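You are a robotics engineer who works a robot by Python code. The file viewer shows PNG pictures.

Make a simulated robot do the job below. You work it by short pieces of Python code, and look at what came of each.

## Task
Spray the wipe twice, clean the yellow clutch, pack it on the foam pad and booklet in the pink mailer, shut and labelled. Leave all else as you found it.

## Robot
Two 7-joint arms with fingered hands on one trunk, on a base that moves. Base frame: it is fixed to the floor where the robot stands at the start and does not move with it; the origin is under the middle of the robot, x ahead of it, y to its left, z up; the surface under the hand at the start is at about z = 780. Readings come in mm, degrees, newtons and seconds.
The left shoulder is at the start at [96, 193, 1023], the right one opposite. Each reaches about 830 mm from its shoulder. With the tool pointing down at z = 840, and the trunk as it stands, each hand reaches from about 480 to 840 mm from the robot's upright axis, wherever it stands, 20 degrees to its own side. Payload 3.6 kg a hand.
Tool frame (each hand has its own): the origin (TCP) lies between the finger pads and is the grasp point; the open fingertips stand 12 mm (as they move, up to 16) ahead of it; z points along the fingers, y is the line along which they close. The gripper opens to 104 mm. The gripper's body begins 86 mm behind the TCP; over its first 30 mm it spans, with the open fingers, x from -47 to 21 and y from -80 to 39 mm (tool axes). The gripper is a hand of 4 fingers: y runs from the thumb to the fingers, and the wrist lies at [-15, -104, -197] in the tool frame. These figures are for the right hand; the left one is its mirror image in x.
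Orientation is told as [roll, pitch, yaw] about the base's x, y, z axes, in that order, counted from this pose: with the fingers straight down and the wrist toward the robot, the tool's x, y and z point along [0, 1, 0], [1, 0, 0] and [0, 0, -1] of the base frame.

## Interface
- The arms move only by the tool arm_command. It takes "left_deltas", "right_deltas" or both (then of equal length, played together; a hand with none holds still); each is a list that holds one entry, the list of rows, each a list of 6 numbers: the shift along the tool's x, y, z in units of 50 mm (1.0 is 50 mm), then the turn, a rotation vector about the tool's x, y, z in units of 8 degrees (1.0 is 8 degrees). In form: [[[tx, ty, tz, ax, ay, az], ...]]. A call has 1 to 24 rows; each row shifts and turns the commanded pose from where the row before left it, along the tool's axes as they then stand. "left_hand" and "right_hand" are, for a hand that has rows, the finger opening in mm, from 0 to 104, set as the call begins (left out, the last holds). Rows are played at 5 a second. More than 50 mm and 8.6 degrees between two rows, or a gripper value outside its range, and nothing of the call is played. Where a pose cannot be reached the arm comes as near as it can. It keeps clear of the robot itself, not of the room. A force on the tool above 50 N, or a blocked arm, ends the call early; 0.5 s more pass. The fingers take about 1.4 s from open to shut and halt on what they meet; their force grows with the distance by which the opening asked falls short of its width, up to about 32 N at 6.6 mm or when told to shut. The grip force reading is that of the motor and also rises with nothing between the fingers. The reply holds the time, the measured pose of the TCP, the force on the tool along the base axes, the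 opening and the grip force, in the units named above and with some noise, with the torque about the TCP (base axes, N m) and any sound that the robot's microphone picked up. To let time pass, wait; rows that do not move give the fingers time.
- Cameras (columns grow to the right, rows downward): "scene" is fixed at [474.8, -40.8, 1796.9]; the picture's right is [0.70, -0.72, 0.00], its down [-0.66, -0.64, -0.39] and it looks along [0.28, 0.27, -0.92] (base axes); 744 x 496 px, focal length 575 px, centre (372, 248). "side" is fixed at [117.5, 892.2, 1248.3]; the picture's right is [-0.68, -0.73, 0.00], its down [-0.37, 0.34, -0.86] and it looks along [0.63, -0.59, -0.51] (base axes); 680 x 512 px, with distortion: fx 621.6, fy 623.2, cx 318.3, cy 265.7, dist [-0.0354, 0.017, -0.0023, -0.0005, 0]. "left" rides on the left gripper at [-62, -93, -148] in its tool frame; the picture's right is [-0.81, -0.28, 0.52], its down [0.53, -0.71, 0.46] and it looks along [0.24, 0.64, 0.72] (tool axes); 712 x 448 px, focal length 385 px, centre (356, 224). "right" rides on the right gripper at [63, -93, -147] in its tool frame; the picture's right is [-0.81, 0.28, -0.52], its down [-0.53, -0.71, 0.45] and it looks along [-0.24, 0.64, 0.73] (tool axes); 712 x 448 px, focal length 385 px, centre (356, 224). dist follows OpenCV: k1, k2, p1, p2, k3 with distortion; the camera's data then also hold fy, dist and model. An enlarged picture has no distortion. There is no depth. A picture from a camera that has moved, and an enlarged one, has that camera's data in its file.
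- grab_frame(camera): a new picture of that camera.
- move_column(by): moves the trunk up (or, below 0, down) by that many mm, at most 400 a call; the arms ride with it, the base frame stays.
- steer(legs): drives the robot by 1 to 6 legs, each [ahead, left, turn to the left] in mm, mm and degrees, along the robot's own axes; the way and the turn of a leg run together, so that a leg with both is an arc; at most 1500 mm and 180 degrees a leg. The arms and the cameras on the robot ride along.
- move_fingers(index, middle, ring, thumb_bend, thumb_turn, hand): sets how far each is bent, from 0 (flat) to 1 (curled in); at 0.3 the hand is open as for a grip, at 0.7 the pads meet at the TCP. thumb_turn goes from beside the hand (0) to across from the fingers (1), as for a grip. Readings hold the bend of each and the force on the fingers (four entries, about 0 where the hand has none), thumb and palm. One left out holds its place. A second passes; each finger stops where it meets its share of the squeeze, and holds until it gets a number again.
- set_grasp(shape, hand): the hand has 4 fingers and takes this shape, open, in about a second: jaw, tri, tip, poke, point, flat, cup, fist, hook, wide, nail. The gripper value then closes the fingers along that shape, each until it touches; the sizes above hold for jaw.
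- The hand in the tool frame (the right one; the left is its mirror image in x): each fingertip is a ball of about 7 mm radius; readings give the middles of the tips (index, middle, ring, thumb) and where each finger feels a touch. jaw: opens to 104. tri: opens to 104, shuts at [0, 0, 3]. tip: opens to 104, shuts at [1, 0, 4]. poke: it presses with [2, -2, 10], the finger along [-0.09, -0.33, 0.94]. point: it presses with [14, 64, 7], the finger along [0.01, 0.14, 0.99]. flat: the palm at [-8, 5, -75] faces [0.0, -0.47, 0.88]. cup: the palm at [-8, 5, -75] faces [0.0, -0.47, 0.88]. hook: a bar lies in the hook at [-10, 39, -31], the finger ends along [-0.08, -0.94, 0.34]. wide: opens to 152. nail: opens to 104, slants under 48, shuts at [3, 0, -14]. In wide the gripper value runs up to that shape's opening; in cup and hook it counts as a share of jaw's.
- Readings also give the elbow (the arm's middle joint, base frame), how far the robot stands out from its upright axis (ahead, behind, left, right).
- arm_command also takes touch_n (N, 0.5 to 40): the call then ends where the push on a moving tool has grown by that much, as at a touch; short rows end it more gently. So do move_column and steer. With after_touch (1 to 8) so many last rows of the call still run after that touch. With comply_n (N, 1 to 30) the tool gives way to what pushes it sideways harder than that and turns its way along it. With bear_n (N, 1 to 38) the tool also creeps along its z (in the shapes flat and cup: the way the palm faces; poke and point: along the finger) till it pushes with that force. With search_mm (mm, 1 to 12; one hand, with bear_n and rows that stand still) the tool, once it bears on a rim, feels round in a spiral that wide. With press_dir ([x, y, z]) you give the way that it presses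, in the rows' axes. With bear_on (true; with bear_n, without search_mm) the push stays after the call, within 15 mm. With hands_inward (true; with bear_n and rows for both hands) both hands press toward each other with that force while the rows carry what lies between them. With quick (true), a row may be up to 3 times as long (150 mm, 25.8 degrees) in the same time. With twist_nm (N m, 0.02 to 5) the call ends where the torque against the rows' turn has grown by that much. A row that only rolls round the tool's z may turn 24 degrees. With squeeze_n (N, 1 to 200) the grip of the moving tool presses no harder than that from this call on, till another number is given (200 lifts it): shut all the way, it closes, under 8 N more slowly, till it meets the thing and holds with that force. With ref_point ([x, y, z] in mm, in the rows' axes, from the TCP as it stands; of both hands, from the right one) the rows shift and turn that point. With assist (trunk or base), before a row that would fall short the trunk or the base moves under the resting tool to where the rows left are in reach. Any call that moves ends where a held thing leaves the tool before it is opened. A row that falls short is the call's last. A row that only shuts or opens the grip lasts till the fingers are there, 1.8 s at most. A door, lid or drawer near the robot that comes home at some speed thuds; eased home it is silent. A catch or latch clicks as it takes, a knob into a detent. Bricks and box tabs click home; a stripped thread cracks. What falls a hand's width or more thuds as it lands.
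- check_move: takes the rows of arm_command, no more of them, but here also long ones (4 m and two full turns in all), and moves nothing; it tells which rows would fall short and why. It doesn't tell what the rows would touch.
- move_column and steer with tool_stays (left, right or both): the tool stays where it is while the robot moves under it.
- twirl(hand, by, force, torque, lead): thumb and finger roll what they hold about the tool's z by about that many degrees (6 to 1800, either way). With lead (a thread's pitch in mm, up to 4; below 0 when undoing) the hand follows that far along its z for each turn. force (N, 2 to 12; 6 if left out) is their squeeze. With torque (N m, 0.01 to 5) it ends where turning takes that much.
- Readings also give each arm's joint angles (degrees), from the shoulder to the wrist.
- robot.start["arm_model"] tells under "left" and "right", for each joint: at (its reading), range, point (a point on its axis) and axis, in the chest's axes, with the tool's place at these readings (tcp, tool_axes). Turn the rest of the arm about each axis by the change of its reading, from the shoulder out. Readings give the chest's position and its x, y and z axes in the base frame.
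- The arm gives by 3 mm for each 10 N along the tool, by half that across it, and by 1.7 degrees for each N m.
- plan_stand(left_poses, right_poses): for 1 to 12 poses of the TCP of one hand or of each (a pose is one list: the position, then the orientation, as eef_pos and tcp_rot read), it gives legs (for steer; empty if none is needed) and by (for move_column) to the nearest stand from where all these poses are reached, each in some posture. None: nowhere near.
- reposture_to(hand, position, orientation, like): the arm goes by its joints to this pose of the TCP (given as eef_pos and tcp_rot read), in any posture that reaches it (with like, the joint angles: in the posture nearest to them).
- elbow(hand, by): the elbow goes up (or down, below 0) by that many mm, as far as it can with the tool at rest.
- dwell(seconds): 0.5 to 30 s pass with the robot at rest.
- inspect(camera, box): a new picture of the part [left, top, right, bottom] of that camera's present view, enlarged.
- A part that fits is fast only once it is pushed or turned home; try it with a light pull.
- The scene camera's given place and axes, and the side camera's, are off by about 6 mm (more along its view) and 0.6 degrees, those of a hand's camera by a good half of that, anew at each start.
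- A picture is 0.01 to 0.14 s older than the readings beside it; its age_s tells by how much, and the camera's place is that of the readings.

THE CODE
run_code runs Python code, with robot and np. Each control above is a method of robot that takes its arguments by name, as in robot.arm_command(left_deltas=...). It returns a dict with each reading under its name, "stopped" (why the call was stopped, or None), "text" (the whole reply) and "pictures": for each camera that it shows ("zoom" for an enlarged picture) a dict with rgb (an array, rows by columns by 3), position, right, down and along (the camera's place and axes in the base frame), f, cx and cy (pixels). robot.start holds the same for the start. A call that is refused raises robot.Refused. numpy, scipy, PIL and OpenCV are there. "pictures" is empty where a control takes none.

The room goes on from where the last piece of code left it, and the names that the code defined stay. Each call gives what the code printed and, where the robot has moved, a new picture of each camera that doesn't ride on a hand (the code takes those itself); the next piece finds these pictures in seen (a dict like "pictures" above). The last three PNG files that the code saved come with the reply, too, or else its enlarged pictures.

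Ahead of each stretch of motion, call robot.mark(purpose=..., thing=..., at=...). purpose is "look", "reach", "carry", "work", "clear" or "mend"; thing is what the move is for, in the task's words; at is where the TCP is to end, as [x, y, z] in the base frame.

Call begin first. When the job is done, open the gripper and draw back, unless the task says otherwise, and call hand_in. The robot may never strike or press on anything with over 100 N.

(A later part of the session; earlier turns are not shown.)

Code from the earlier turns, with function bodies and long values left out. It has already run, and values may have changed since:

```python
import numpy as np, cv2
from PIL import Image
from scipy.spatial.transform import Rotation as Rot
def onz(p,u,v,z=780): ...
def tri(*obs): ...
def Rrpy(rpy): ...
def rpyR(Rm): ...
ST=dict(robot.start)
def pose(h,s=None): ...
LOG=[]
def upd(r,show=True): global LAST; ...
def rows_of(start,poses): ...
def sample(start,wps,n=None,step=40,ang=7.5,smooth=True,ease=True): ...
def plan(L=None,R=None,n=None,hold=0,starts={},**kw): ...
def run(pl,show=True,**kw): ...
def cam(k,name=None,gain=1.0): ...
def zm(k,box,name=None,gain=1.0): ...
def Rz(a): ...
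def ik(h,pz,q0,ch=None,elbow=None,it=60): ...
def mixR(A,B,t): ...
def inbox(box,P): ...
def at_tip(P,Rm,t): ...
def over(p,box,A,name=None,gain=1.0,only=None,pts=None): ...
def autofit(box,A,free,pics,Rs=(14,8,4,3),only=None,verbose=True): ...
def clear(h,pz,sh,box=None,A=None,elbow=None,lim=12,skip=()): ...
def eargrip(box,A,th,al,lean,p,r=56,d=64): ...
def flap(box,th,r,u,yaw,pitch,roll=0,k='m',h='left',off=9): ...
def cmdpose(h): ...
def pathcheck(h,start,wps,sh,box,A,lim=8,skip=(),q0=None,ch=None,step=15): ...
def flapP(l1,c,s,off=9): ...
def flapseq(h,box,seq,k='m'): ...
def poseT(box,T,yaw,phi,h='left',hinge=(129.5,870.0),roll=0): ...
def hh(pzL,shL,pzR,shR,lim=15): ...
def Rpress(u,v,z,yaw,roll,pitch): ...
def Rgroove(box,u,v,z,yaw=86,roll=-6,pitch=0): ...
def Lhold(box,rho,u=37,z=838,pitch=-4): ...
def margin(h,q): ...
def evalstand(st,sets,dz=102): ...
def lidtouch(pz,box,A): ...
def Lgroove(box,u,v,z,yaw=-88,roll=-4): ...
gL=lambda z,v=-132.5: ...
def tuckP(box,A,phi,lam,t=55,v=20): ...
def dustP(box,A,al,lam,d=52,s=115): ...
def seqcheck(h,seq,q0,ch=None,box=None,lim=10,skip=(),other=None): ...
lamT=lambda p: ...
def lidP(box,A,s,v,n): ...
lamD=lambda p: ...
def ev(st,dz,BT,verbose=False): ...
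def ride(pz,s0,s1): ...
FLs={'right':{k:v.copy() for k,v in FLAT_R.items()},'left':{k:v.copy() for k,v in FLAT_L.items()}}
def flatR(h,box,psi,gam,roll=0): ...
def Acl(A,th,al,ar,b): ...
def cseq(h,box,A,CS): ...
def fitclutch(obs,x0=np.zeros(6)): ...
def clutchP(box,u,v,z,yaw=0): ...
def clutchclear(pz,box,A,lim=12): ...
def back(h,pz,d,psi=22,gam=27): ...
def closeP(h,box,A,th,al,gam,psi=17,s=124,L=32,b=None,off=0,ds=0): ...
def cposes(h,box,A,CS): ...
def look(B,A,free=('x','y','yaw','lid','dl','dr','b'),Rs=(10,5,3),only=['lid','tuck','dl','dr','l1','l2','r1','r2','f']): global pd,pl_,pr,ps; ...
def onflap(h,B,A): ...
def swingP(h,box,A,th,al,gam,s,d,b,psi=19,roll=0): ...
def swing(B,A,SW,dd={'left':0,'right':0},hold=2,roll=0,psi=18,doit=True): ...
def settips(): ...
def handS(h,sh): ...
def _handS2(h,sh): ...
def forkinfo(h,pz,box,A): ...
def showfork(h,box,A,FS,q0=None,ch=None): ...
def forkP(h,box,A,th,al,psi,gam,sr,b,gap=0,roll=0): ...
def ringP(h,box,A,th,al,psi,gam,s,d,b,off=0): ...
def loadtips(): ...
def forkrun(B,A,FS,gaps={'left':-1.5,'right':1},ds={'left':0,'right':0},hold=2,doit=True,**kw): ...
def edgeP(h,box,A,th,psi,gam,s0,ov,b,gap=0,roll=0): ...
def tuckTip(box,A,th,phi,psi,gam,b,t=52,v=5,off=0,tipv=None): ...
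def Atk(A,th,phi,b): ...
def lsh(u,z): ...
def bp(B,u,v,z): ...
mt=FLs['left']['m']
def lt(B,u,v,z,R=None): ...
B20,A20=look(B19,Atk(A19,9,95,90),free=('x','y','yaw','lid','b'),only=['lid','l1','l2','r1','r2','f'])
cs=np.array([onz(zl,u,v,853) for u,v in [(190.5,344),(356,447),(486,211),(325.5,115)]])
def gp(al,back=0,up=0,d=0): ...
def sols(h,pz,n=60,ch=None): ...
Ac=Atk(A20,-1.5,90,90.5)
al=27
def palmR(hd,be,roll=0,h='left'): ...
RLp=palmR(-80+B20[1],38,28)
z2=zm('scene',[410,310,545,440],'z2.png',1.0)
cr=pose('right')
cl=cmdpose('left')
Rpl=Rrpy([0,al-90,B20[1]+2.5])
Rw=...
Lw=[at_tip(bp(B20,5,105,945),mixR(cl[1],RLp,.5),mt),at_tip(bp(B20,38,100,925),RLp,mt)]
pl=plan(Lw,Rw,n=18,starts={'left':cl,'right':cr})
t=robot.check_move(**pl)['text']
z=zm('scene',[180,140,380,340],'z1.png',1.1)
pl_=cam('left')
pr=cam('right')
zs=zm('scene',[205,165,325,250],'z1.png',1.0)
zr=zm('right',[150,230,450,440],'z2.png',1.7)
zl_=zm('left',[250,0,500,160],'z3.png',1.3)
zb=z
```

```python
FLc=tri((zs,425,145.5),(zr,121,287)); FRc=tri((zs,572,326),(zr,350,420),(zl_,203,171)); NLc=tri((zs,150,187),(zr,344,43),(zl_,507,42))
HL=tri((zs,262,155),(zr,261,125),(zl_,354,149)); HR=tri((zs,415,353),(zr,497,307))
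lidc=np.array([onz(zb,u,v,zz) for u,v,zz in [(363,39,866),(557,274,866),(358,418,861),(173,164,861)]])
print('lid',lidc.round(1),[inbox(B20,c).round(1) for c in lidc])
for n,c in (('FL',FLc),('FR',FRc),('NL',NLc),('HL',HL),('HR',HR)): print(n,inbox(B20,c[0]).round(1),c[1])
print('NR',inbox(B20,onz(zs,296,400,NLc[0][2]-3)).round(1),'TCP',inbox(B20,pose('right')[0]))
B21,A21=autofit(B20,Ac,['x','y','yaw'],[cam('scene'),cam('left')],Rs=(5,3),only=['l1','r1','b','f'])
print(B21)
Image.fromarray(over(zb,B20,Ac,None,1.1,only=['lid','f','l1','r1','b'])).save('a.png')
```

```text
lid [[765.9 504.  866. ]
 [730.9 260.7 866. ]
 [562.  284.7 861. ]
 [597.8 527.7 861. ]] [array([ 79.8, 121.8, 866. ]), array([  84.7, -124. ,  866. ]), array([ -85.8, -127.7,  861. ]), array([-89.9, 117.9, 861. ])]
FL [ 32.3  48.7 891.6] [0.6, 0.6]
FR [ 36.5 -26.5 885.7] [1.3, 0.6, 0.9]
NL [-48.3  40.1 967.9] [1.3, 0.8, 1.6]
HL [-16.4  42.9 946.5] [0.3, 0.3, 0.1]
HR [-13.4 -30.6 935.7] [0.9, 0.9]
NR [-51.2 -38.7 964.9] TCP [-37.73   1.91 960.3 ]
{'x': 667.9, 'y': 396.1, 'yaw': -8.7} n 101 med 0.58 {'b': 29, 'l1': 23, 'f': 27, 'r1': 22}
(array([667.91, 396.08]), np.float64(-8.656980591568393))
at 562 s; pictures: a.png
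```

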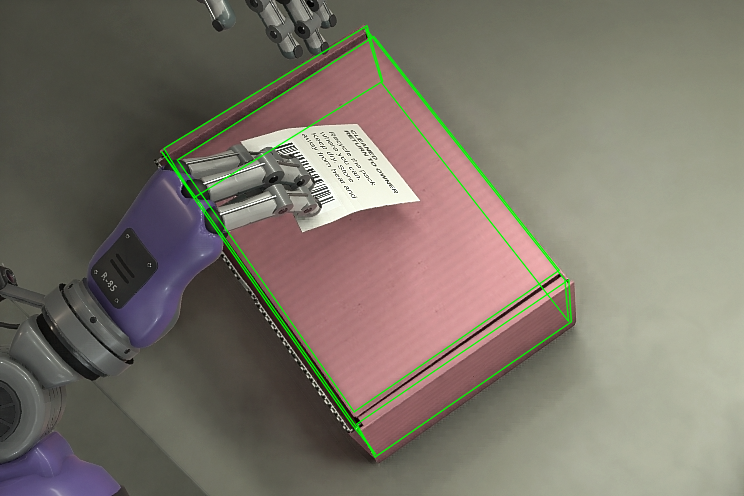

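```python
BL=(np.array([664.3,394.5]),-8.2)
ax=FLc[0]-FRc[0]; ax/=np.linalg.norm(ax); ax2=HL[0]-HR[0]; ax2/=np.linalg.norm(ax2); print(ax,ax2)
tg=Rz(BL[1])[:,1]
c_=np.cross(ax,tg); dR=Rot.from_rotvec(c_/np.linalg.norm(c_)*np.arcsin(np.linalg.norm(c_))).as_matrix()
P,R=pose('right'); fe=(FLc[0]+FRc[0])/2; fet=R.T@(fe-P); Rn=dR@R; print(rpyR(Rn),fet,inbox((np.zeros(2),BL[1]),Rn@fet))
T0=at_tip(bp(BL,57,0,865.3+9),Rn,fet); print(inbox(BL,T0[0]))
cl=cmdpose('left')
Lw=[at_tip(bp(BL,44,70,908),RLp,mt)]
pl=plan(Lw,[T0],n=4,hold=1,starts={'left':cl})
t=robot.check_move(**pl)['text']; assert t.startswith('every'),t
robot.mark(purpose='carry',thing='label',at=[float(x) for x in bp(BL,-39,0,893)])
run(pl)
zs=zm('scene',[205,165,325,250],'z1.png',1.0)
zr=zm('right',[150,230,450,440],'z2.png',1.7)
zl_=zm('left',[220,0,500,180],'z3.png',1.3)
P,R=pose('right')
for c in (FLc,FRc,NLc): pass
```

```text
[0.11 0.99 0.08] [0.12 0.98 0.15]
[ -9.7  -62.4    0.18] [  5.46 -30.57  97.25] [ 72.44  -0.45 -71.93]
[-15.44   0.45 946.23]
t 563.4 stopped None base [91.0, 470.4, -5.1] chest [149.3, 463.9, 1136.4]
  left [677.1, 555.8, 915.7] [-22.3, 12.4, -76.1] F [0.2, 0.1, 0.2] w 0.2 g 0.0 ff [0.0, 0.1, 0.0, 0.1, 0.1, 0.0] q [104.0, 23.6, -51.3, 52.4, 89.8, -100.1, -35.3] el [478.9, 735.1, 1059.9]
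  right [647.7, 396.1, 946.6] [-9.4, -62.5, -0.4] F [0.6, 0.1, -0.5] w 0.0 g 9.8 ff [4.4, 2.4, 0.1, 0.0, 6.9, 0.1] q [52.2, 17.4, -53.3, 118.3, 120.5, 64.8, -117.0] el [271.1, 192.3, 851.4]
  extra {'right_touch': [[5.9, 1.0, 2.9], [-10.8, 0.2, 3.8], None, [-0.6, 0.6, 3.2]], "left joints allow a turn about the tool's z of": [20.0, -160.0], "right joints allow a turn about the tool's z of": [80.0, -50.0], 'stops so far': 1}
at 563 s; pictures: scene, side, z1.png, z2.png, z3.png
```

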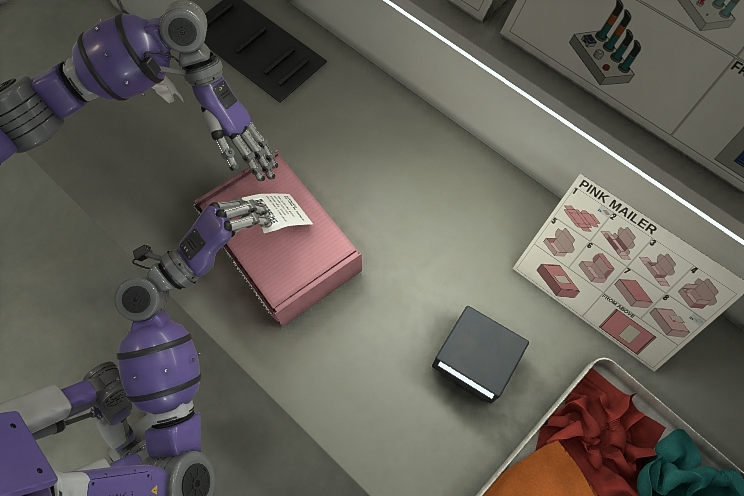

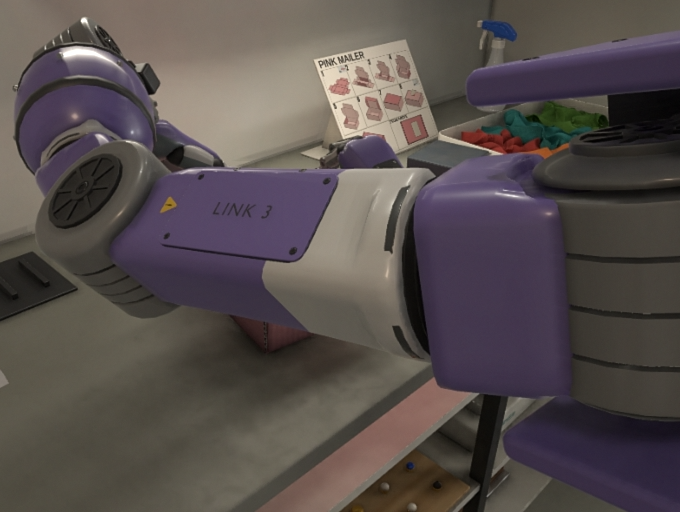

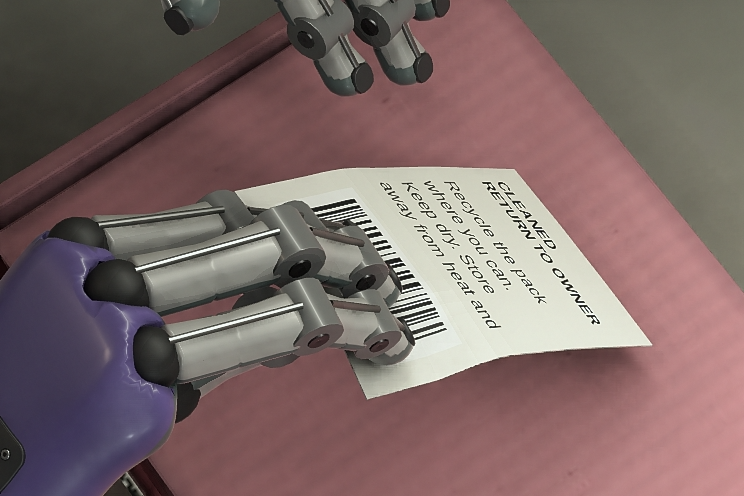

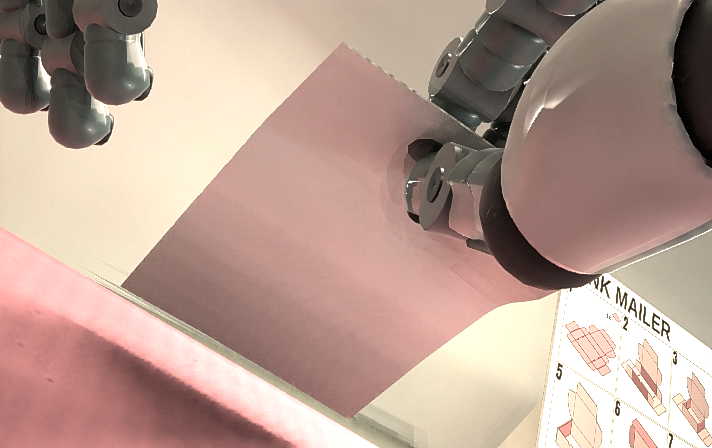

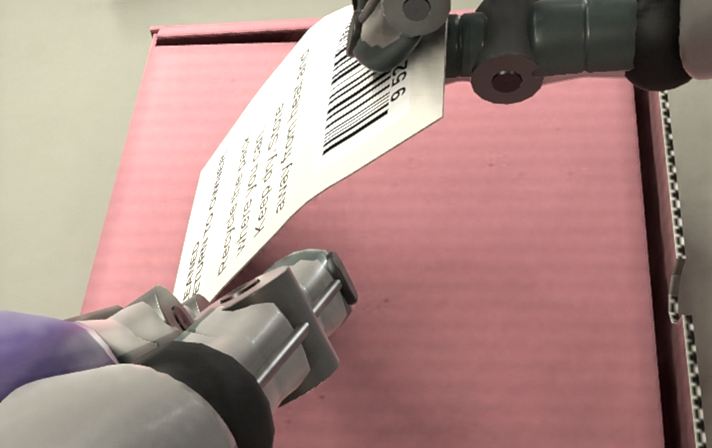

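```python
FL2=tri((zs,515,169),(zr,121,287)); FR2=tri((zs,652.5,345),(zr,349,419),(zl_,201,171))
for n,c in (('FL',FL2),('FR',FR2)): print(n,inbox(BL,c[0]).round(1),c[1])
print('NR',inbox(BL,onz(zs,367,399,953)).round(1),'TCP',inbox(BL,pose('right')[0]))
Ac2=Atk(A20,-1.7,90,89.5)
for h_,d_ in ((45,91),(30,96),(25,97)):
    pz=(bp(BL,57-d_,0,864+h_),Rn); print(h_,clear('right',pz,0,B21,Ac2,lim=18), clear('right',pz,16,B21,Ac2,lim=18))
settips_l=np.array(ST['left_fingertips']); FLs['left']=dict(zip('imrt',settips_l)); mt=FLs['left']['m']
XL,NL=handS('left','flat')
def hdist(pl__,pr__,op):
    XR,NR=handS('right',op); a=XL[:,:3]@pl__[1].T+pl__[0]; b=XR[:,:3]@pr__[1].T+pr__[0]
    D=np.linalg.norm(a[:,None]-b[None],axis=2)-XL[:,3,None]-XR[None,:,3]; i,j=np.unravel_index(D.argmin(),D.shape); return round(D.min()),NL[i],NR[j]
pr_=(bp(BL,-39,0,893),Rn)
for z_ in (895,872):
    pL=at_tip(bp(BL,36,0,z_),RLp,mt); print(z_,hdist(pL,pr_,0),hdist(pL,pr_,20),[inbox(BL,pL[0]+pL[1]@t).round(0) for t in settips_l])
```

```text
FL [ 56.5  35.3 875.2] [0.2, 0.2]
FR [ 55.5 -40.3 875.7] [0.5, 0.6, 0.3]
NR [-32.4 -40.7 953. ] TCP [-16.66  -0.78 946.6 ]
45 [] []
30 ['f:t 12', 'lid:t 14', 'tuck:t 17'] ['f:t 10', 'lid:t 9', 'tuck:t 13']
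25 ['f:t 8', 'lid:t 9', 'tuck:t 12'] ['f:t 5', 'lid:t 4', 'tuck:t 8']
895 (26, np.str_('t'), np.str_('i')) (21, np.str_('t'), np.str_('i')) [array([ 18.,  -2., 910.]), array([ 36.,   0., 895.]), array([ 55.,  16., 893.]), array([-11.,  22., 950.])]
872 (15, np.str_('t'), np.str_('i')) (11, np.str_('t'), np.str_('i')) [array([ 18.,  -2., 887.]), array([ 36.,   0., 872.]), array([ 55.,  16., 870.]), array([-11.,  22., 927.])]
at 563 s; pictures: none, as the robot has not moved
```

```python
cr=cmdpose('right'); cl=cmdpose('left')
Rn2=Rz(0.6)@Rn
def rp(u,z,v=1.3): return (bp(BL,u,v,z),Rn2)
Rw=[rp(-15.5,941),rp(-16,935.5),rp(-23,927),rp(-30,917),rp(-35,906.5),rp(-38,898),rp(-39,894)]
Lw=[at_tip(bp(BL,*x),RLp,mt) for x in [(44,69,908),(44,66,908),(43,60,907),(41,48,905),(38,30,901),(36,12,896),(35,4,890)]]
for a,b in zip(Lw,Rw): print(hdist(a,b,0),end=' ')
pl={'left_deltas':[rows_of(cl,Lw)+[[0.]*6]],'right_deltas':[rows_of(cr,Rw)+[[0.]*6]]}
t=robot.check_move(**pl)['text']; assert t.startswith('every'),t
run(pl)
zs=zm('scene',[205,165,335,260],'z1.png',1.0)
zr=zm('right',[130,200,450,420],'z2.png',1.5)
zl_=zm('left',[200,0,520,200],'z3.png',1.3)
```

```text
(57, np.str_('i'), np.str_('i')) (54, np.str_('i'), np.str_('i')) (51, np.str_('i'), np.str_('i')) (45, np.str_('i'), np.str_('i')) (38, np.str_('t'), np.str_('i')) (28, np.str_('t'), np.str_('i')) (24, np.str_('t'), np.str_('i')) t 565.6 stopped None base [91.0, 470.3, -5.1] chest [150.6, 463.6, 1138.5]
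  left [657.3, 492.3, 898.5] [-22.3, 12.4, -76.2] F [-0.8, -0.6, 0.1] w 0.2 g 0.0 ff [0.1, 0.1, 0.1, 0.0, 0.0, 0.1] q [101.2, 19.9, -53.8, 58.6, 89.3, -94.9, -27.6] el [478.9, 711.7, 1040.1]
  right [625.6, 400.8, 894.1] [-9.8, -62.3, 0.7] F [0.0, 0.7, -0.2] w 0.0 g 10.4 ff [4.9, 2.7, 0.0, 0.1, 7.2, 0.0] q [46.2, 19.1, -56.4, 114.7, 111.3, 63.1, -107.6] el [237.5, 184.7, 840.8]
  extra {'right_touch': [[5.5, -0.1, 3.1], [-11.4, 0.5, 3.7], None, [0.5, -0.2, 2.6]], "left joints allow a turn about the tool's z of": [20.0, -150.0], "right joints allow a turn about the tool's z of": [90.0, -60.0], 'stops so far': 1}
at 566 s; pictures: scene, side, z1.png, z2.png, z3.png
```

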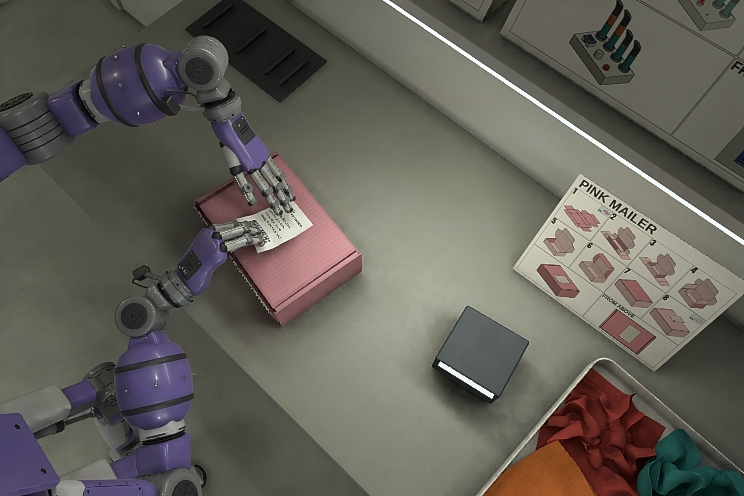

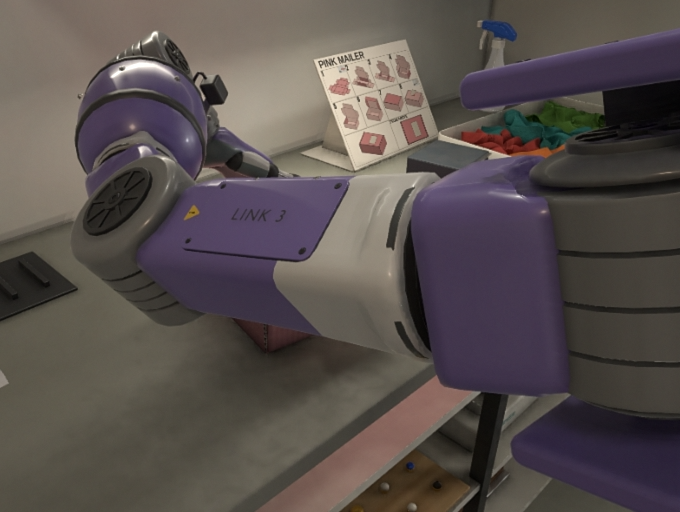

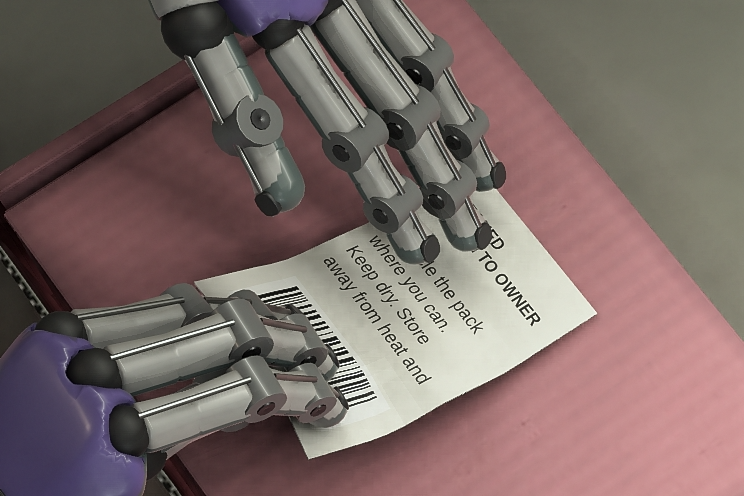

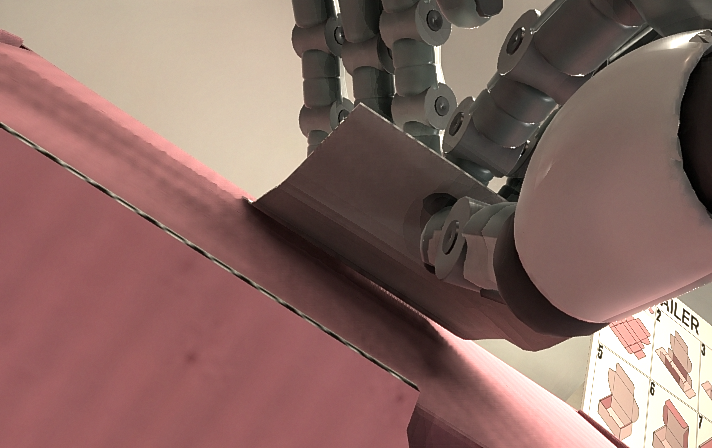

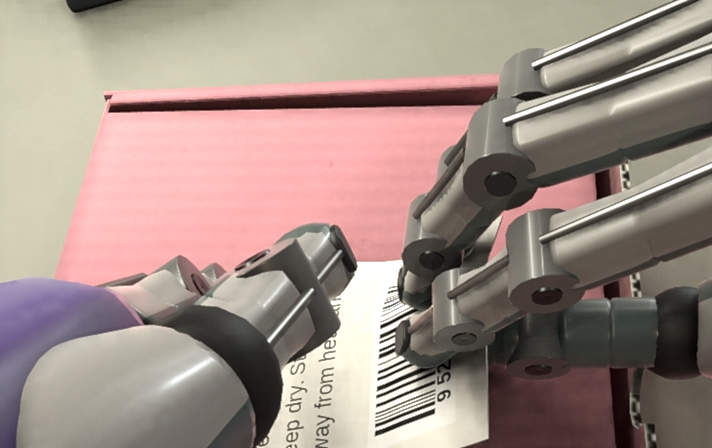

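```python
for n,(u,v,zz) in dict(FR=(597,314,865),far_edge=(497,190,865),MR=(511,370,867),NR=(309,459,899),NL=(194,281,902)).items(): print(n,inbox(BL,onz(zs,u,v,zz)).round(1))
```

```text
FR [ 56.1 -37.7 865. ]
far_edge [ 56.2  22.9 865. ]
MR [ 20.4 -37.8 867. ]
NR [-54.6 -38.2 899. ]
NL [-49.9  37.4 902. ]
at 566 s; pictures: none, as the robot has not moved
```

```python
cl=cmdpose('left'); R=cl[1]; dn=R.T@np.array([0,0,-1.]); pdn=[float(x) for x in dn]
robot.mark(purpose='work',thing='label (press it on the lid)',at=[float(x) for x in cl[0]-[0,0,20]])
rows=[[*(dn*d/50),0,0,0] for d in (7,6)]+[[0.]*6]*5
upd(robot.arm_command(left_deltas=[[[float(x) for x in r] for r in rows]],bear_n=5,press_dir=pdn,bear_on=True))
P,R=pose('left'); print([inbox(BL,P+R@np.array(t)).round(1) for t in ST['left_fingertips']])
zs=zm('scene',[205,165,335,260],'z1.png',1.0)
zr=zm('right',[130,200,450,420],'z2.png',1.5)
```

```text
t 567.5 stopped None base [91.0, 470.4, -5.1] chest [150.3, 463.8, 1138.5]
  left [659.3, 490.9, 879.9] [-21.9, 11.5, -76.2] F [-1.5, 0.0, 3.9] w 0.2 g 0.0 ff [0.0, 0.1, 4.0, 0.0, 0.0, 0.0] q [99.2, 19.9, -53.7, 58.3, 88.5, -92.9, -29.5] el [475.1, 713.0, 1031.9]
  right [625.8, 400.9, 894.2] [-9.8, -62.3, 0.7] F [1.0, -0.2, -0.3] w 0.0 g 10.1 ff [5.0, 2.6, 0.0, 0.1, 7.1, 0.0] q [46.3, 19.1, -56.4, 114.5, 111.3, 63.0, -107.6] el [238.3, 183.5, 837.1]
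  extra {'left_mean force': [-0.48, 0.92, 3.2], 'left_still pressing with': 5, 'left_touch': [None, None, [34.1, 99.6, -19.5], None], 'right_mean force': [1.02, -0.29, -0.57], 'right_touch': [[5.9, 0.4, 2.7], [-10.1, -1.5, 4.0], None, [1.0, -0.7, 2.2]], "left joints allow a turn about the tool's z of": [20.0, -150.0], 'stops so far': 1}
[array([ 18.1,   0.7, 887.3]), array([ 37.8,   1.6, 873.3]), array([ 53.6,  18.5, 870.6]), array([-11.8,  25.5, 926.8])]
at 567 s; pictures: scene, side, z1.png, z2.png
```

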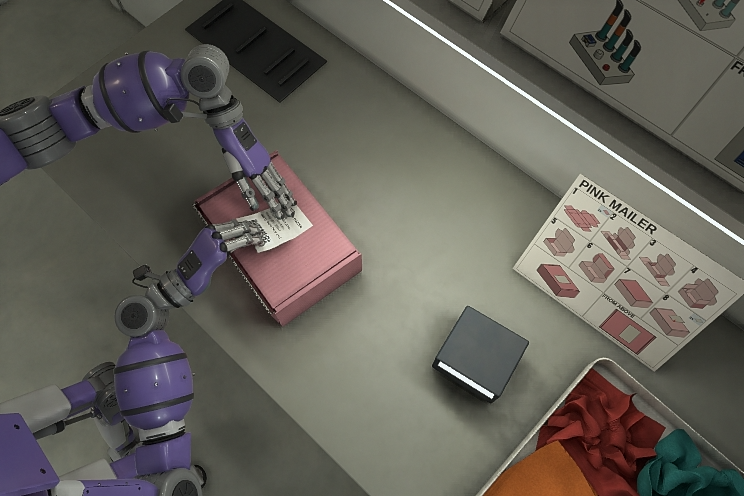

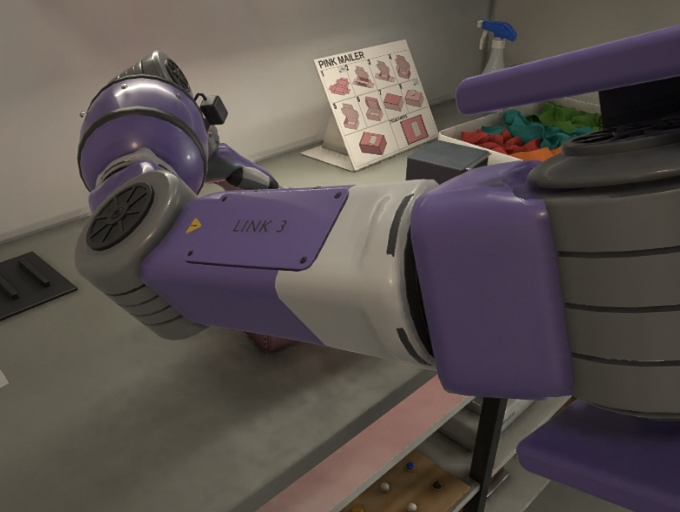

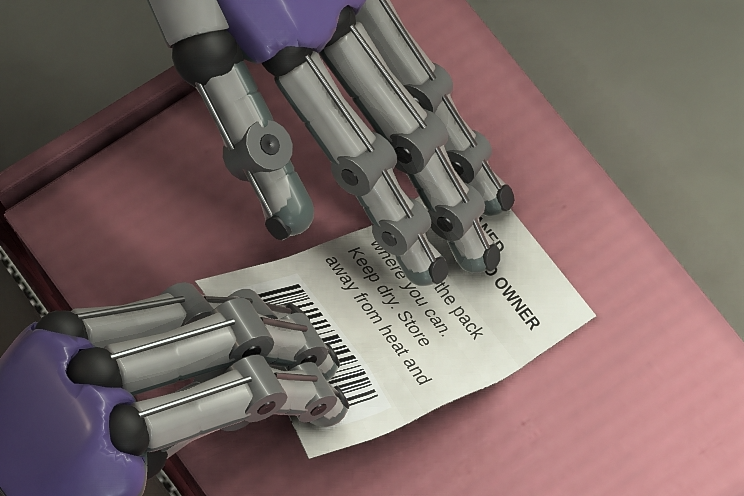

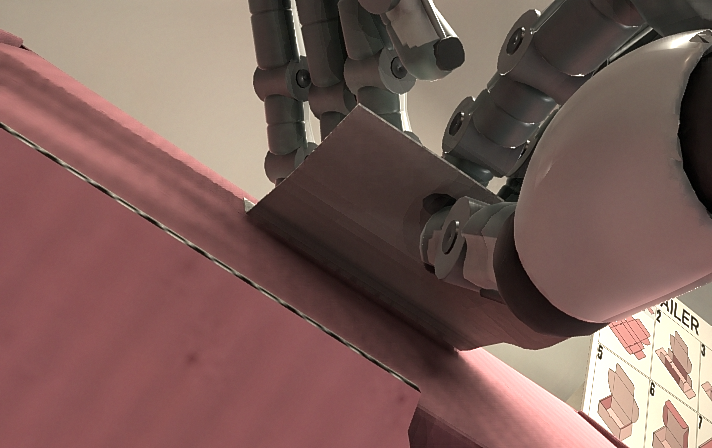

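```python
cr=cmdpose('right')
Rw=[cr,cr,rp(-46,894),rp(-64,894),rp(-88,897),rp(-108,906)]
for p_ in Rw[1:]: print(clear('right',p_,14,B21,Ac2,lim=10),end=' ')
end=(np.array([530,270,950.]),Rrpy([0,-55,12]))
robot.mark(purpose='clear',thing='label',at=[530,270,950])
pl={'right_deltas':[rows_of(cr,Rw)]}
t=robot.check_move(right_deltas=[rows_of(cr,Rw+[end])])['text']; assert t.startswith('every'),t
run(pl,right_hand=14)
zs=zm('scene',[205,165,335,260],'z1.png',1.0)
zr=zm('right',[100,160,450,420],'z2.png',1.5)
```

```text
[] ['f:t 9', 'lid:t 10'] ['f:t 7'] [] [] Traceback (most recent call last):
  File "code371", line 7, in <module>
    t=robot.check_move(right_deltas=[rows_of(cr,Rw+[end])])['text']; assert t.startswith('every'),t
                                                                            ~~~~~~~~~~~~^^^^^^^^^
AssertionError: right hand would fall short: row 7 (row 7: joint 4 at its end (1 is at the shoulder); short by 48.0 mm and 6.0 degrees; the last pose is in reach with the trunk moved by 50.0 mm; with assist the robot looks for a place from which the rows are in reach)
right fingertips at the last pose, as now bent (base frame): [[535.0, 278.0, 952.0], [539.0, 261.0, 952.0], [536.0, 244.0, 952.0], [528.0, 271.0, 944.0]]
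at 567 s; pictures: scene, side
```

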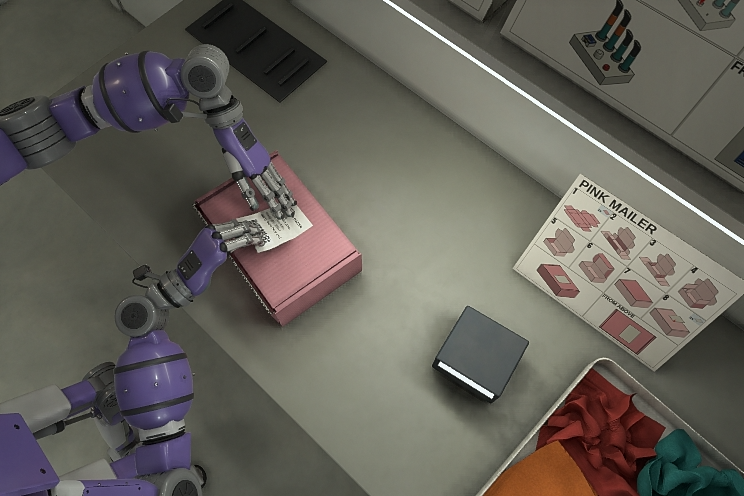

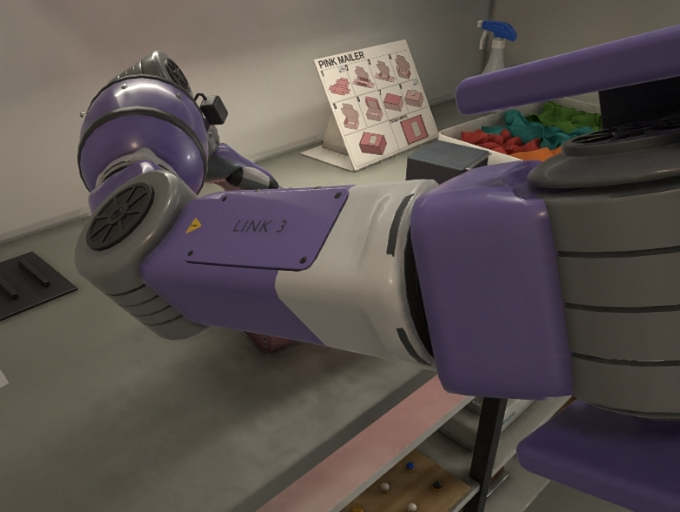

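```python
w2=[(np.array([545,330,912.]),Rrpy([-5,-62,5])),(np.array([548,240,912.]),Rrpy([-2,-62,8])),(np.array([560,140,915.]),Rrpy([0,-62,12]))]
t=robot.check_move(right_deltas=[rows_of(cr,Rw+w2)])['text']; print(t[:300]); assert t.startswith('every')
for p_ in sample(Rw[-1],w2,step=20): 
    c=clear('right',p_,104,B21,Ac2,lim=15)
    if c: print(p_[0].round(),c)
robot.mark(purpose='clear',thing='label',at=[560,140,915])
run({'right_deltas':[rows_of(cr,Rw)]},right_hand=14)
zs=zm('scene',[205,165,335,260],'z1.png',1.0)
zr=zm('right',[100,160,450,420],'z2.png',1.5)
```

```text
every row is in reach
right fingertips at the last pose, as now bent (base frame): [[565.0, 148.0, 917.0], [568.0, 131.0, 917.0], [566.0, 114.0, 917.0], [559.0, 141.0, 909.0]]
t 570.7 stopped None base [91.0, 470.3, -5.1] chest [150.0, 465.1, 1137.9]
  left [656.6, 490.1, 879.0] [-21.7, 11.8, -76.8] F [-2.6, 0.3, 5.1] w 0.2 g 0.0 ff [0.0, 0.0, 6.1, 0.0, 0.0, 0.1] q [99.2, 19.9, -53.8, 58.6, 88.4, -93.1, -29.8] el [475.1, 713.0, 1031.9]
  right [558.3, 412.1, 904.4] [-9.8, -62.3, 0.7] F [-0.3, -0.7, 0.6] w 14.8 g 0.1 ff [0.1, 0.0, 0.0, 0.0, 0.3, 0.0] q [38.6, 20.0, -60.5, 124.8, 105.1, 67.7, -112.5] el [198.6, 183.7, 830.6]
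  extra {'left_still pressing with': 5, 'left_touch': [None, None, [35.3, 99.2, -20.0], None], 'right_touch': [None, None, None, [-1.3, -8.5, 1.8]], "right joints allow a turn about the tool's z of": [90.0, -70.0], 'stops so far': 1}
at 571 s; pictures: scene, side, z1.png, z2.png
```

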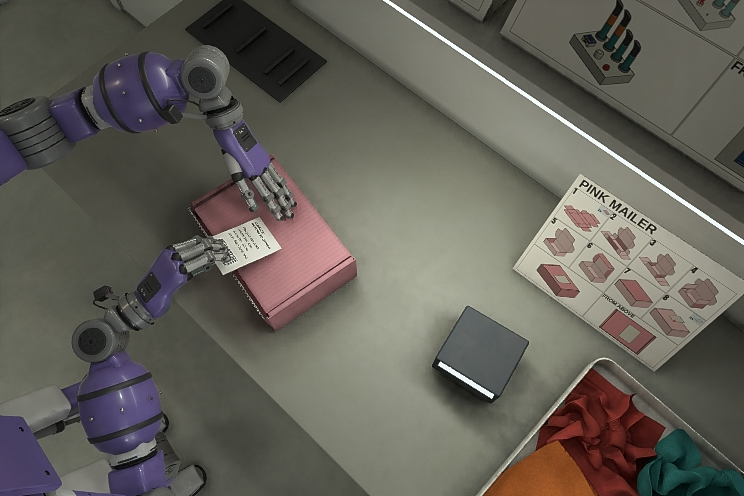

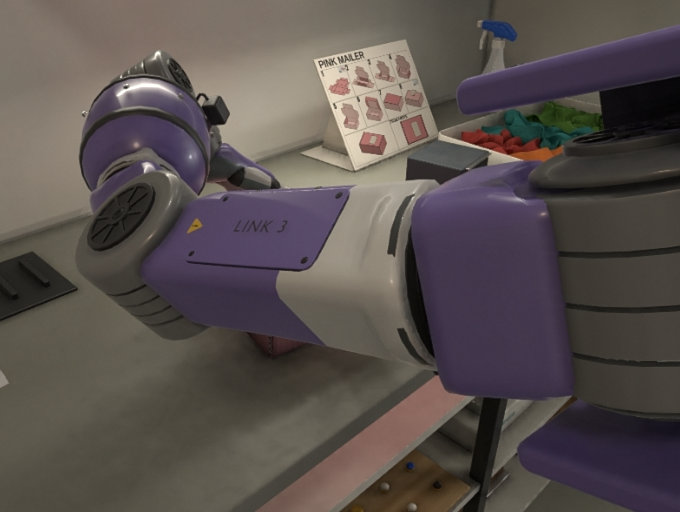

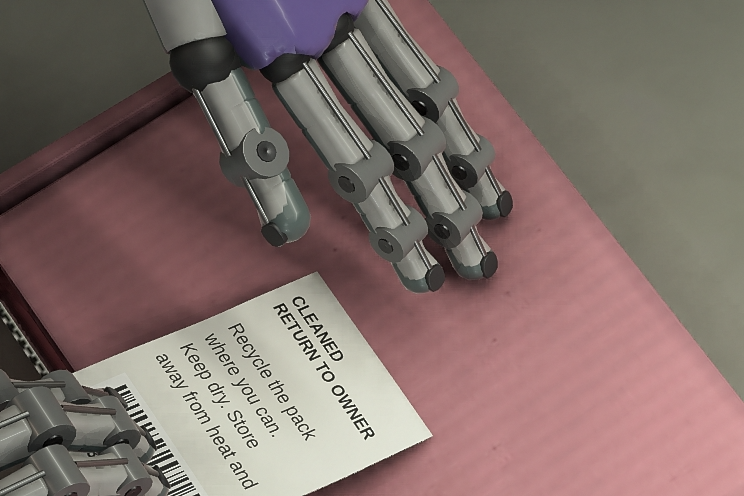

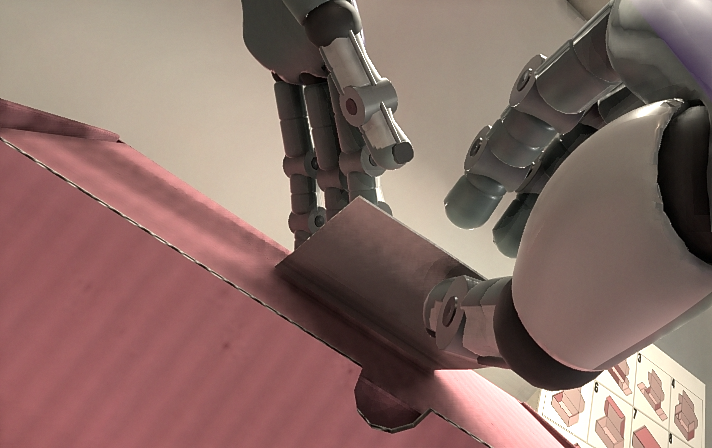

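```python
zb=zm('scene',[170,140,370,340],'z1.png',1.1)
zt=zm('scene',[190,205,300,285],'z2.png',1.0)
zq=zm('right',[230,260,400,400],'z3.png',2.0)
print(ST['right_fingertips'],ST['right_touch'])
for e in LOG[-3:]:
    print(type(e), (e['text'] if isinstance(e,dict) and 'text' in e else str(e))[:1800])
```

```text
[[5.6, 14.3, 3.8], [-10.8, 14.2, 4.4], [-28.2, 13.4, -0.3], [-1.1, -16.2, 3.5]] [None, None, None, [-1.3, -8.5, 1.8]]
<class 'dict'> time: 565.6
left_eef_pos: [657.3, 492.3, 898.5]
left_tcp_rot: [-22.3, 12.4, -76.2]
left_wrist_force: [-0.8, -0.6, 0.1]
left_moment: [0.02, 0.0, 0.0]
left_gripper_width: 0.2
left_grasp_force: 0.0
left_shape: flat
left_bend: [0.0, 0.0, 0.0, 0.7, 0.0]
left_finger forces: [0.1, 0.1, 0.1, 0.0, 0.0, 0.1]
left_fingertips: [[-11.2, 97.5, -25.0], [9.9, 105.5, -18.9], [32.9, 98.1, -24.0], [-40.2, 56.1, -47.7]]
left_joint angles: [101.2, 19.9, -53.8, 58.6, 89.3, -94.9, -27.6]
left_elbow: [478.9, 711.7, 1040.1]
right_eef_pos: [625.6, 400.8, 894.1]
right_tcp_rot: [-9.8, -62.3, 0.7]
right_wrist_force: [0.0, 0.7, -0.2]
right_moment: [0.0, 0.03, -0.02]
right_gripper_width: 0.0
right_grasp_force: 10.4
right_shape: jaw
right_bend: [0.7, 0.7, 0.72, 0.71, 1.0]
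right_finger forces: [4.9, 2.7, 0.0, 0.1, 7.2, 0.0]
right_fingertips: [[5.5, 4.7, 4.0], [-10.9, 5.4, 4.1], [-27.3, 2.5, -1.1], [-1.3, -6.4, 1.8]]
right_touch: [[5.5, -0.1, 3.1], [-11.4, 0.5, 3.7], -, [0.5, -0.2, 2.6]]
right_joint angles: [46.2, 19.1, -56.4, 114.7, 111.3, 63.1, -107.6]
right_elbow: [237.5, 184.7, 840.8]
left joints allow a turn about the tool's z of: [20.0, -150.0]
right joints allow a turn about the tool's z of: [90.0, -60.0]
trunk travel left (down, up): [-360.0, 176.0]
robot x, y, heading: [91.0, 470.3, -5.1]
stands out: [682.0, 270.0, 355.0, 340.0]
chest position: [150.6, 463.6, 1138.5]
chest axes: [[0.8541, -0.0745, -0.5148], [0.0869, 0.9962, 0.0], [0.5128, -0.0447, 0.8573]]
stops so far: 1
<class 'dict'> time: 567.5
left_eef_pos: [659.3, 490.9, 879.9]
left_tcp_rot: [-21.9, 11.5, -76.2]
left_wrist_force: [-1.5, 0.0, 3.9]
left_mean force: [-0.48, 0.92, 3.2]
left_still pressing with: 5
left_moment: [-0.34, -0.26, -0.04]
left_gripper_width: 0.2
left_grasp_force: 0.0
left_shape: flat
left_bend: [0.0, 0.0, 0.0, 0.7, 0.0]
left_finger forces: [0.0, 0.1, 4.0, 0.0, 0.0, 0.0]
left_fingertips: [[-11.2, 97.5, -25.0], [10.7, 106.7, -20.4], [31.9, 97.6, -24.0], [-40.2, 56.1, -47.7]]
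left_touch: [-, -, [34.1, 99.6, -19.5], -]
left_joint angles: [99.2, 19.9, -53.7, 58.3, 88.5, -92.9, -29.5]
left_elbow: [475.1, 713.0, 1031.9]
right_eef_pos: [625.8, 400.9, 894.2]
right_tcp_rot: [-9.8, -62.3, 0.7]
right_wrist_force: [1.0, -0.2, -0.3]
right_mean force: [1.02, -0.29, -0.57]
right_moment: [0.02, -0.01, 0.0]
right_gripper_width: 0.0
right_grasp_force: 10.1
right_shape: jaw
right_bend: [0.7, 0.7, 0.72, 0.71, 1.0]
right_finger forces: [5.0, 2.6, 0.0, 0.1, 7.1, 0.0]
right_fingertips: [[5.5, 4.7, 4.0], [-10.9, 5.4, 4.1], [-27.3, 2.5, -1.1], [0.8, -6.2, 2.1]]
right_touch: [[5.9, 0.4, 2.7], [-10.1, -1.5, 4.0], -, [1.0, -0.7, 2.2]]
right_joint angles: [46.3, 19.1, -56.4, 114.5, 111.3, 63.0, -107.6]
right_elbow: [238.3, 183.5, 837.1]
left joints allow a turn about the tool's z of: [20.0, -150.0]
trunk travel left (down, up): [-360.0, 176.0]
robot x, y, heading: [91.0, 470.4, -5.1]
stands out: [680.0, 271.0, 355.0, 340.0]
chest position: [150.3, 463.8, 1138.5]
chest axes: [[0.8543, -0.0746, -0.5145], [0.0869, 0.9962, -0.0001], [0.5125, -0.0446, 0.8575]]
stops so far: 1
<class 'dict'> time: 570.7
left_eef_pos: [656.6, 490.1, 879.0]
left_tcp_rot: [-21.7, 11.8, -76.8]
left_wrist_force: [-2.6, 0.3, 5.1]
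left_still pressing with: 5
left_moment: [-0.47, -0.31, -0.25]
left_gripper_width: 0.2
left_grasp_force: 0.0
left_shape: flat
left_bend: [0.0, 0.0, 0.0, 0.7, 0.0]
left_finger forces: [0.0, 0.0, 6.1, 0.0, 0.0, 0.1]
left_fingertips: [[-11.2, 97.5, -25.0], [10.7, 106.7, -20.4], [33.3, 98.3, -24.0], [-40.2, 56.1, -47.7]]
left_touch: [-, -, [35.3, 99.2, -20.0], -]
left_joint angles: [99.2, 19.9, -53.8, 58.6, 88.4, -93.1, -29.8]
left_elbow: [475.1, 713.0, 1031.9]
right_eef_pos: [558.3, 412.1, 904.4]
right_tcp_rot: [-9.8, -62.3, 0.7]
right_wrist_force: [-0.3, -0.7, 0.6]
right_moment: [0.02, 0.0, 0.01]
right_gripper_width: 14.8
right_grasp_force: 0.1
right_shape: jaw
right_bend: [0.65, 0.64, 0.65, 0.64, 1.0]
right_finger forces: [0.1, 0.0, 0.0, 0.0, 0.3, 0.0]
right_fingertips: [[5.6, 14.3, 3.8], [-10.8, 14.2, 4.4], [-28.2, 13.4, -0.3], [-1.1, -16.2, 3.5]]
right_touch: [-, -, -, [-1.3, -8.5, 1.8]]
right_joint angles: [38.6, 20.0, -60.5, 124.8, 105.1, 67.7, -112.5]
right_elbow: [198.6, 183.7, 830.6]
right joints allow a turn about the tool's z of: [90.0, -70.0]
trunk travel left (down, up): [-360.0, 176.0]
robot x, y, heading: [91.0, 470.3, -5.1]
stands out: [679.0, 271.0, 355.0, 345.0]
chest position: [150.0, 465.1, 1137.9]
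chest axes: [[0.8545, -0.0746, -0.5141], [0.0869, 0.9962, -0.0001], [0.5122, -0.0446, 0.8577]]
stops so far: 1
at 571 s; pictures: z1.png, z2.png, z3.png
```

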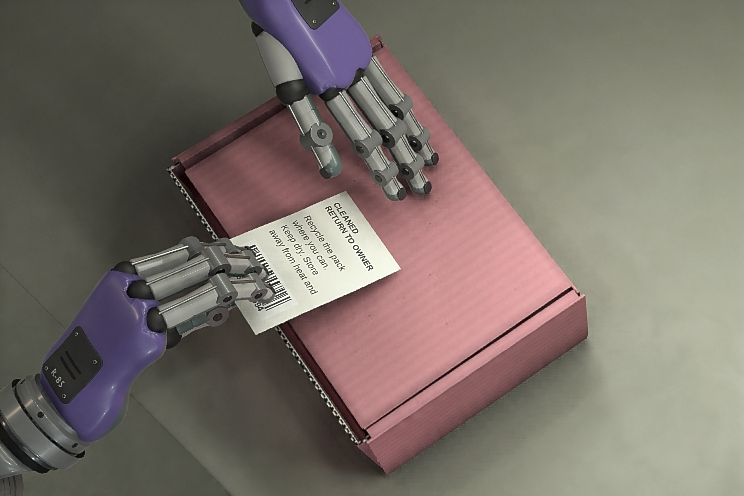

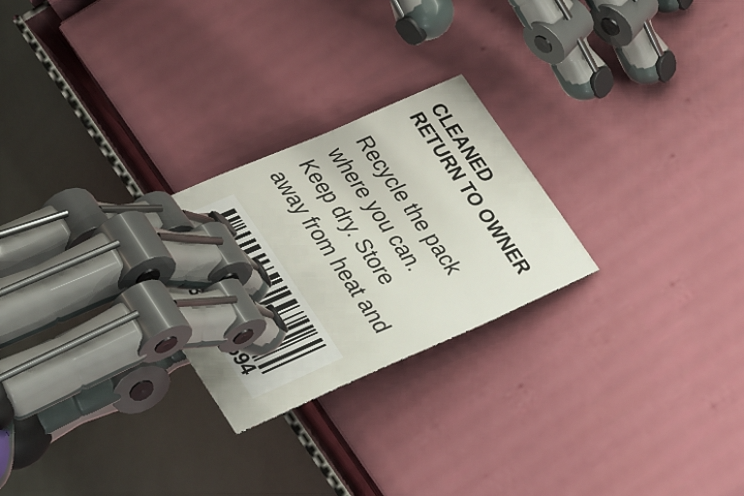

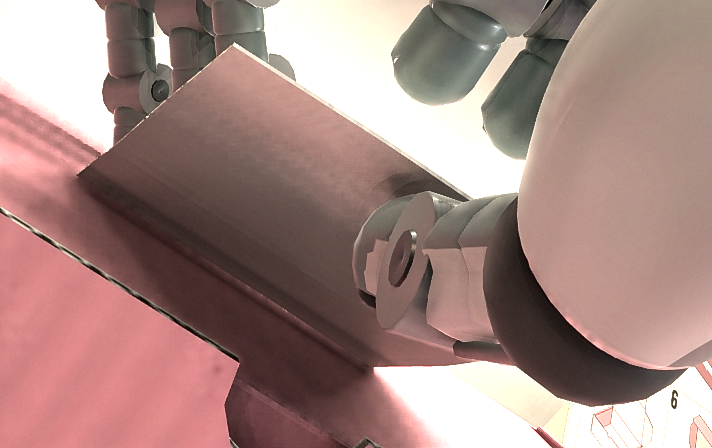

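```python
NL3=tri((zt,174,195),(zq,234,44)); FL3=tri((zt,461,75),(zq,77,174)); FR3=tri((zt,599,269),(zq,370,367))
lidc=np.array([onz(zb,u,v,zz) for u,v,zz in [(376,52,865),(571,290,865),(363,429,861),(184,173,861)]]); print(lidc.round(1),lidc.mean(0))
yw=np.mean([np.degrees(np.arctan2(*(lidc[1]-lidc[2])[[1,0]])),np.degrees(np.arctan2(*(lidc[0]-lidc[3])[[1,0]])),np.degrees(np.arctan2(*(lidc[0]-lidc[1])[[1,0]]))-90,np.degrees(np.arctan2(*(lidc[3]-lidc[2])[[1,0]]))-90]); print(yw)
BL2=(lidc.mean(0)[:2],yw)
P,R=pose('right')
for n,c in (('NL',NL3),('FL',FL3),('FR',FR3)): print(n,inbox(BL2,c[0]).round(1),c[1],'tool',(R.T@(c[0]-P)).round(1))
NR3=onz(zt,236,434,NL3[0][2]-1); print('NR',inbox(BL2,NR3).round(1),(R.T@(NR3-P)).round(1),'TCP',inbox(BL2,P))
R0=Rrpy([0.1,-62.8,-6.5]); print('NL before, tool',(R0.T@(NLc[0]-np.array([630.5,404.8,960.3]))).round(1))
Pl,Rl=pose('left'); print([inbox(BL2,Pl+Rl@np.array(t)).round(1) for t in ST['left_fingertips']])
# how long did earlier openings from a pinch take
import re
for i in range(1,len(LOG)):
    a,b=LOG[i-1],LOG[i]
    try:
        for h in ('left','right'):
            if a[h+'_grasp_force']>5 and b[h+'_grasp_force']<1.5: print(i,h,round(b['time']-a['time'],1),a[h+'_gripper_width'],b[h+'_gripper_width'],a[h+'_grasp_force'])
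    except Exception as e: pass
```

```text
[[752.2 502.5 865. ]
 [717.2 257.9 865. ]
 [547.4 288.6 861. ]
 [586.  529.2 861. ]] [650.71 394.54 863.  ]
-9.161775090022806
NL [-85.7  37.1 897.8] [1.2, 1.2] tool [34.7  0.7  9.8]
FL [  1.8  38.1 863.3] [0.4, 0.4] tool [ 36.7  10.3 103.3]
FR [  0.5 -37.2 862.6] [0.5, 0.5] tool [-38.3   3.2 103.9]
NR [-108.4  -34.9  896.8] [-36.5 -16.3  -8.6] TCP [-94.02   2.63 904.4 ]
NL before, tool [ 38.7   2.8 -11.1]
[array([ 28. ,   1.4, 885.9]), array([ 47.7,   2.5, 871.9]), array([ 64.8,  19.6, 868.7]), array([ -2.1,  25.8, 925.5])]
20 left 2.0 39.8 120.2 5.8
36 left 1.3 54.9 77.7 13.6
61 left 1.6 20.9 71.1 18.0
74 right 1.2 0.0 74.5 32.7
85 right 0.8 23.1 19.5 11.7
100 left 1.9 0.2 49.2 31.6
108 right 2.5 57.5 56.4 6.0
109 left 1.9 0.0 49.0 31.7
147 left 2.1 88.5 88.6 5.8
160 right 3.2 0.0 44.9 32.7
169 left 2.0 9.5 15.1 5.7
170 right 2.8 0.1 99.0 32.3
188 left 3.9 4.5 30.4 31.9
193 right 1.5 5.7 13.6 26.5
195 left 3.4 0.0 38.1 32.0
201 left 5.3 0.0 37.8 32.1
206 left 5.8 0.1 140.1 31.4
209 right 2.3 7.5 58.6 23.3
212 left 1.4 120.4 135.6 8.2
218 left 1.4 120.6 135.9 7.9
229 left 1.1 107.4 137.2 26.4
260 right 3.2 0.0 14.8 10.1
at 571 s; pictures: none, as the robot has not moved
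```

```python
B22=(B21[0]+(BL2[0]-BL[0]),B21[1]+BL2[1]-BL[1])
Rn3=Rz(BL2[1]-BL[1])@Rn2
pr_=(bp(BL2,-37.5,0,898),Rn3); rt=FLs['left']['r']
ql=np.array(ST['left_joint angles'],float)
for hd in (-80,-90):
  for be in (32,42):
    for ro in (28,40,52):
        R_=palmR(hd+BL2[1],be,ro); pz=at_tip(bp(BL2,38,3,870),R_,rt)
        q=ql.copy()
        for p_ in sample(pose('left'),[pz],step=15,ang=4,ease=False): q,e,a,pts=ik('left',p_,q,it=10)
        print(hd,be,ro,hdist(pz,pr_,0),hdist(pz,pr_,16)[0],[inbox(BL2,pz[0]+R_@FLs['left'][k]).round(0).tolist() for k in 'imt'],q.round(0),round(e))
for op in (0,16): print(clear('right',pr_,op,B22,Ac2,lim=20))
```

```text
-80 32 28 (-7, np.str_('t'), np.str_('i')) -9 [[2.0, -14.0, 889.0], [20.0, -13.0, 874.0], [-29.0, 14.0, 925.0]] [ 93.  24. -51.  71.  91. -89. -25.] 0
-80 32 40 (6, np.str_('t'), np.str_('i')) 1 [[8.0, -17.0, 895.0], [23.0, -15.0, 877.0], [-19.0, 9.0, 936.0]] [ 93.  22. -50.  66.  94. -92. -16.] 0
-80 32 52 (21, np.str_('t'), np.str_('i')) 16 [[15.0, -19.0, 900.0], [26.0, -16.0, 880.0], [-7.0, 5.0, 945.0]] [ 94.  20. -49.  61.  98. -94.  -8.] 0
-80 42 28 (-4, np.str_('t'), np.str_('i')) -8 [[2.0, -17.0, 886.0], [20.0, -14.0, 871.0], [-27.0, 4.0, 929.0]] [ 98.  21. -56.  69.  87. -95. -18.] 0
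-80 42 40 (9, np.str_('t'), np.str_('m')) 4 [[8.0, -21.0, 892.0], [23.0, -16.0, 874.0], [-17.0, -3.0, 938.0]] [ 99.  19. -54.  65.  90. -97. -10.] 0
-80 42 52 (22, np.str_('t'), np.str_('m')) 17 [[16.0, -24.0, 897.0], [26.0, -18.0, 877.0], [-5.0, -8.0, 946.0]] [ 99.  18. -53.  60.  93. -98.  -2.] 0
-90 32 28 (3, np.str_('t'), np.str_('i')) 1 [[-1.0, -7.0, 889.0], [17.0, -10.0, 874.0], [-26.0, 25.0, 925.0]] [ 98.  19. -53.  57.  92. -96. -40.] 0
-90 32 40 (9, np.str_('t'), np.str_('i')) 5 [[5.0, -11.0, 895.0], [20.0, -12.0, 877.0], [-17.0, 19.0, 936.0]] [ 99.  16. -52.  50.  95. -99. -32.] 0
-90 32 52 (22, np.str_('t'), np.str_('i')) 17 [[11.0, -15.0, 900.0], [23.0, -14.0, 880.0], [-6.0, 13.0, 945.0]] [ 101.   13.  -51.   43.   98. -103.  -24.] 0
-90 42 28 (-2, np.str_('t'), np.str_('i')) -6 [[-1.0, -10.0, 886.0], [17.0, -10.0, 871.0], [-26.0, 15.0, 929.0]] [102.  17. -57.  58.  88. -99. -33.] 0
-90 42 40 (9, np.str_('t'), np.str_('i')) 4 [[5.0, -16.0, 892.0], [20.0, -13.0, 874.0], [-17.0, 7.0, 938.0]] [ 103.   14.  -56.   52.   91. -102.  -25.] 0
-90 42 52 (22, np.str_('t'), np.str_('m')) 17 [[11.0, -20.0, 897.0], [23.0, -15.0, 877.0], [-6.0, -0.0, 946.0]] [ 104.   12.  -55.   45.   93. -104.  -17.] 0
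['f:t 16', 'lid:t 18']
['f:t 14', 'lid:t 13', 'tuck:t 18']
at 571 s; pictures: none, as the robot has not moved
```

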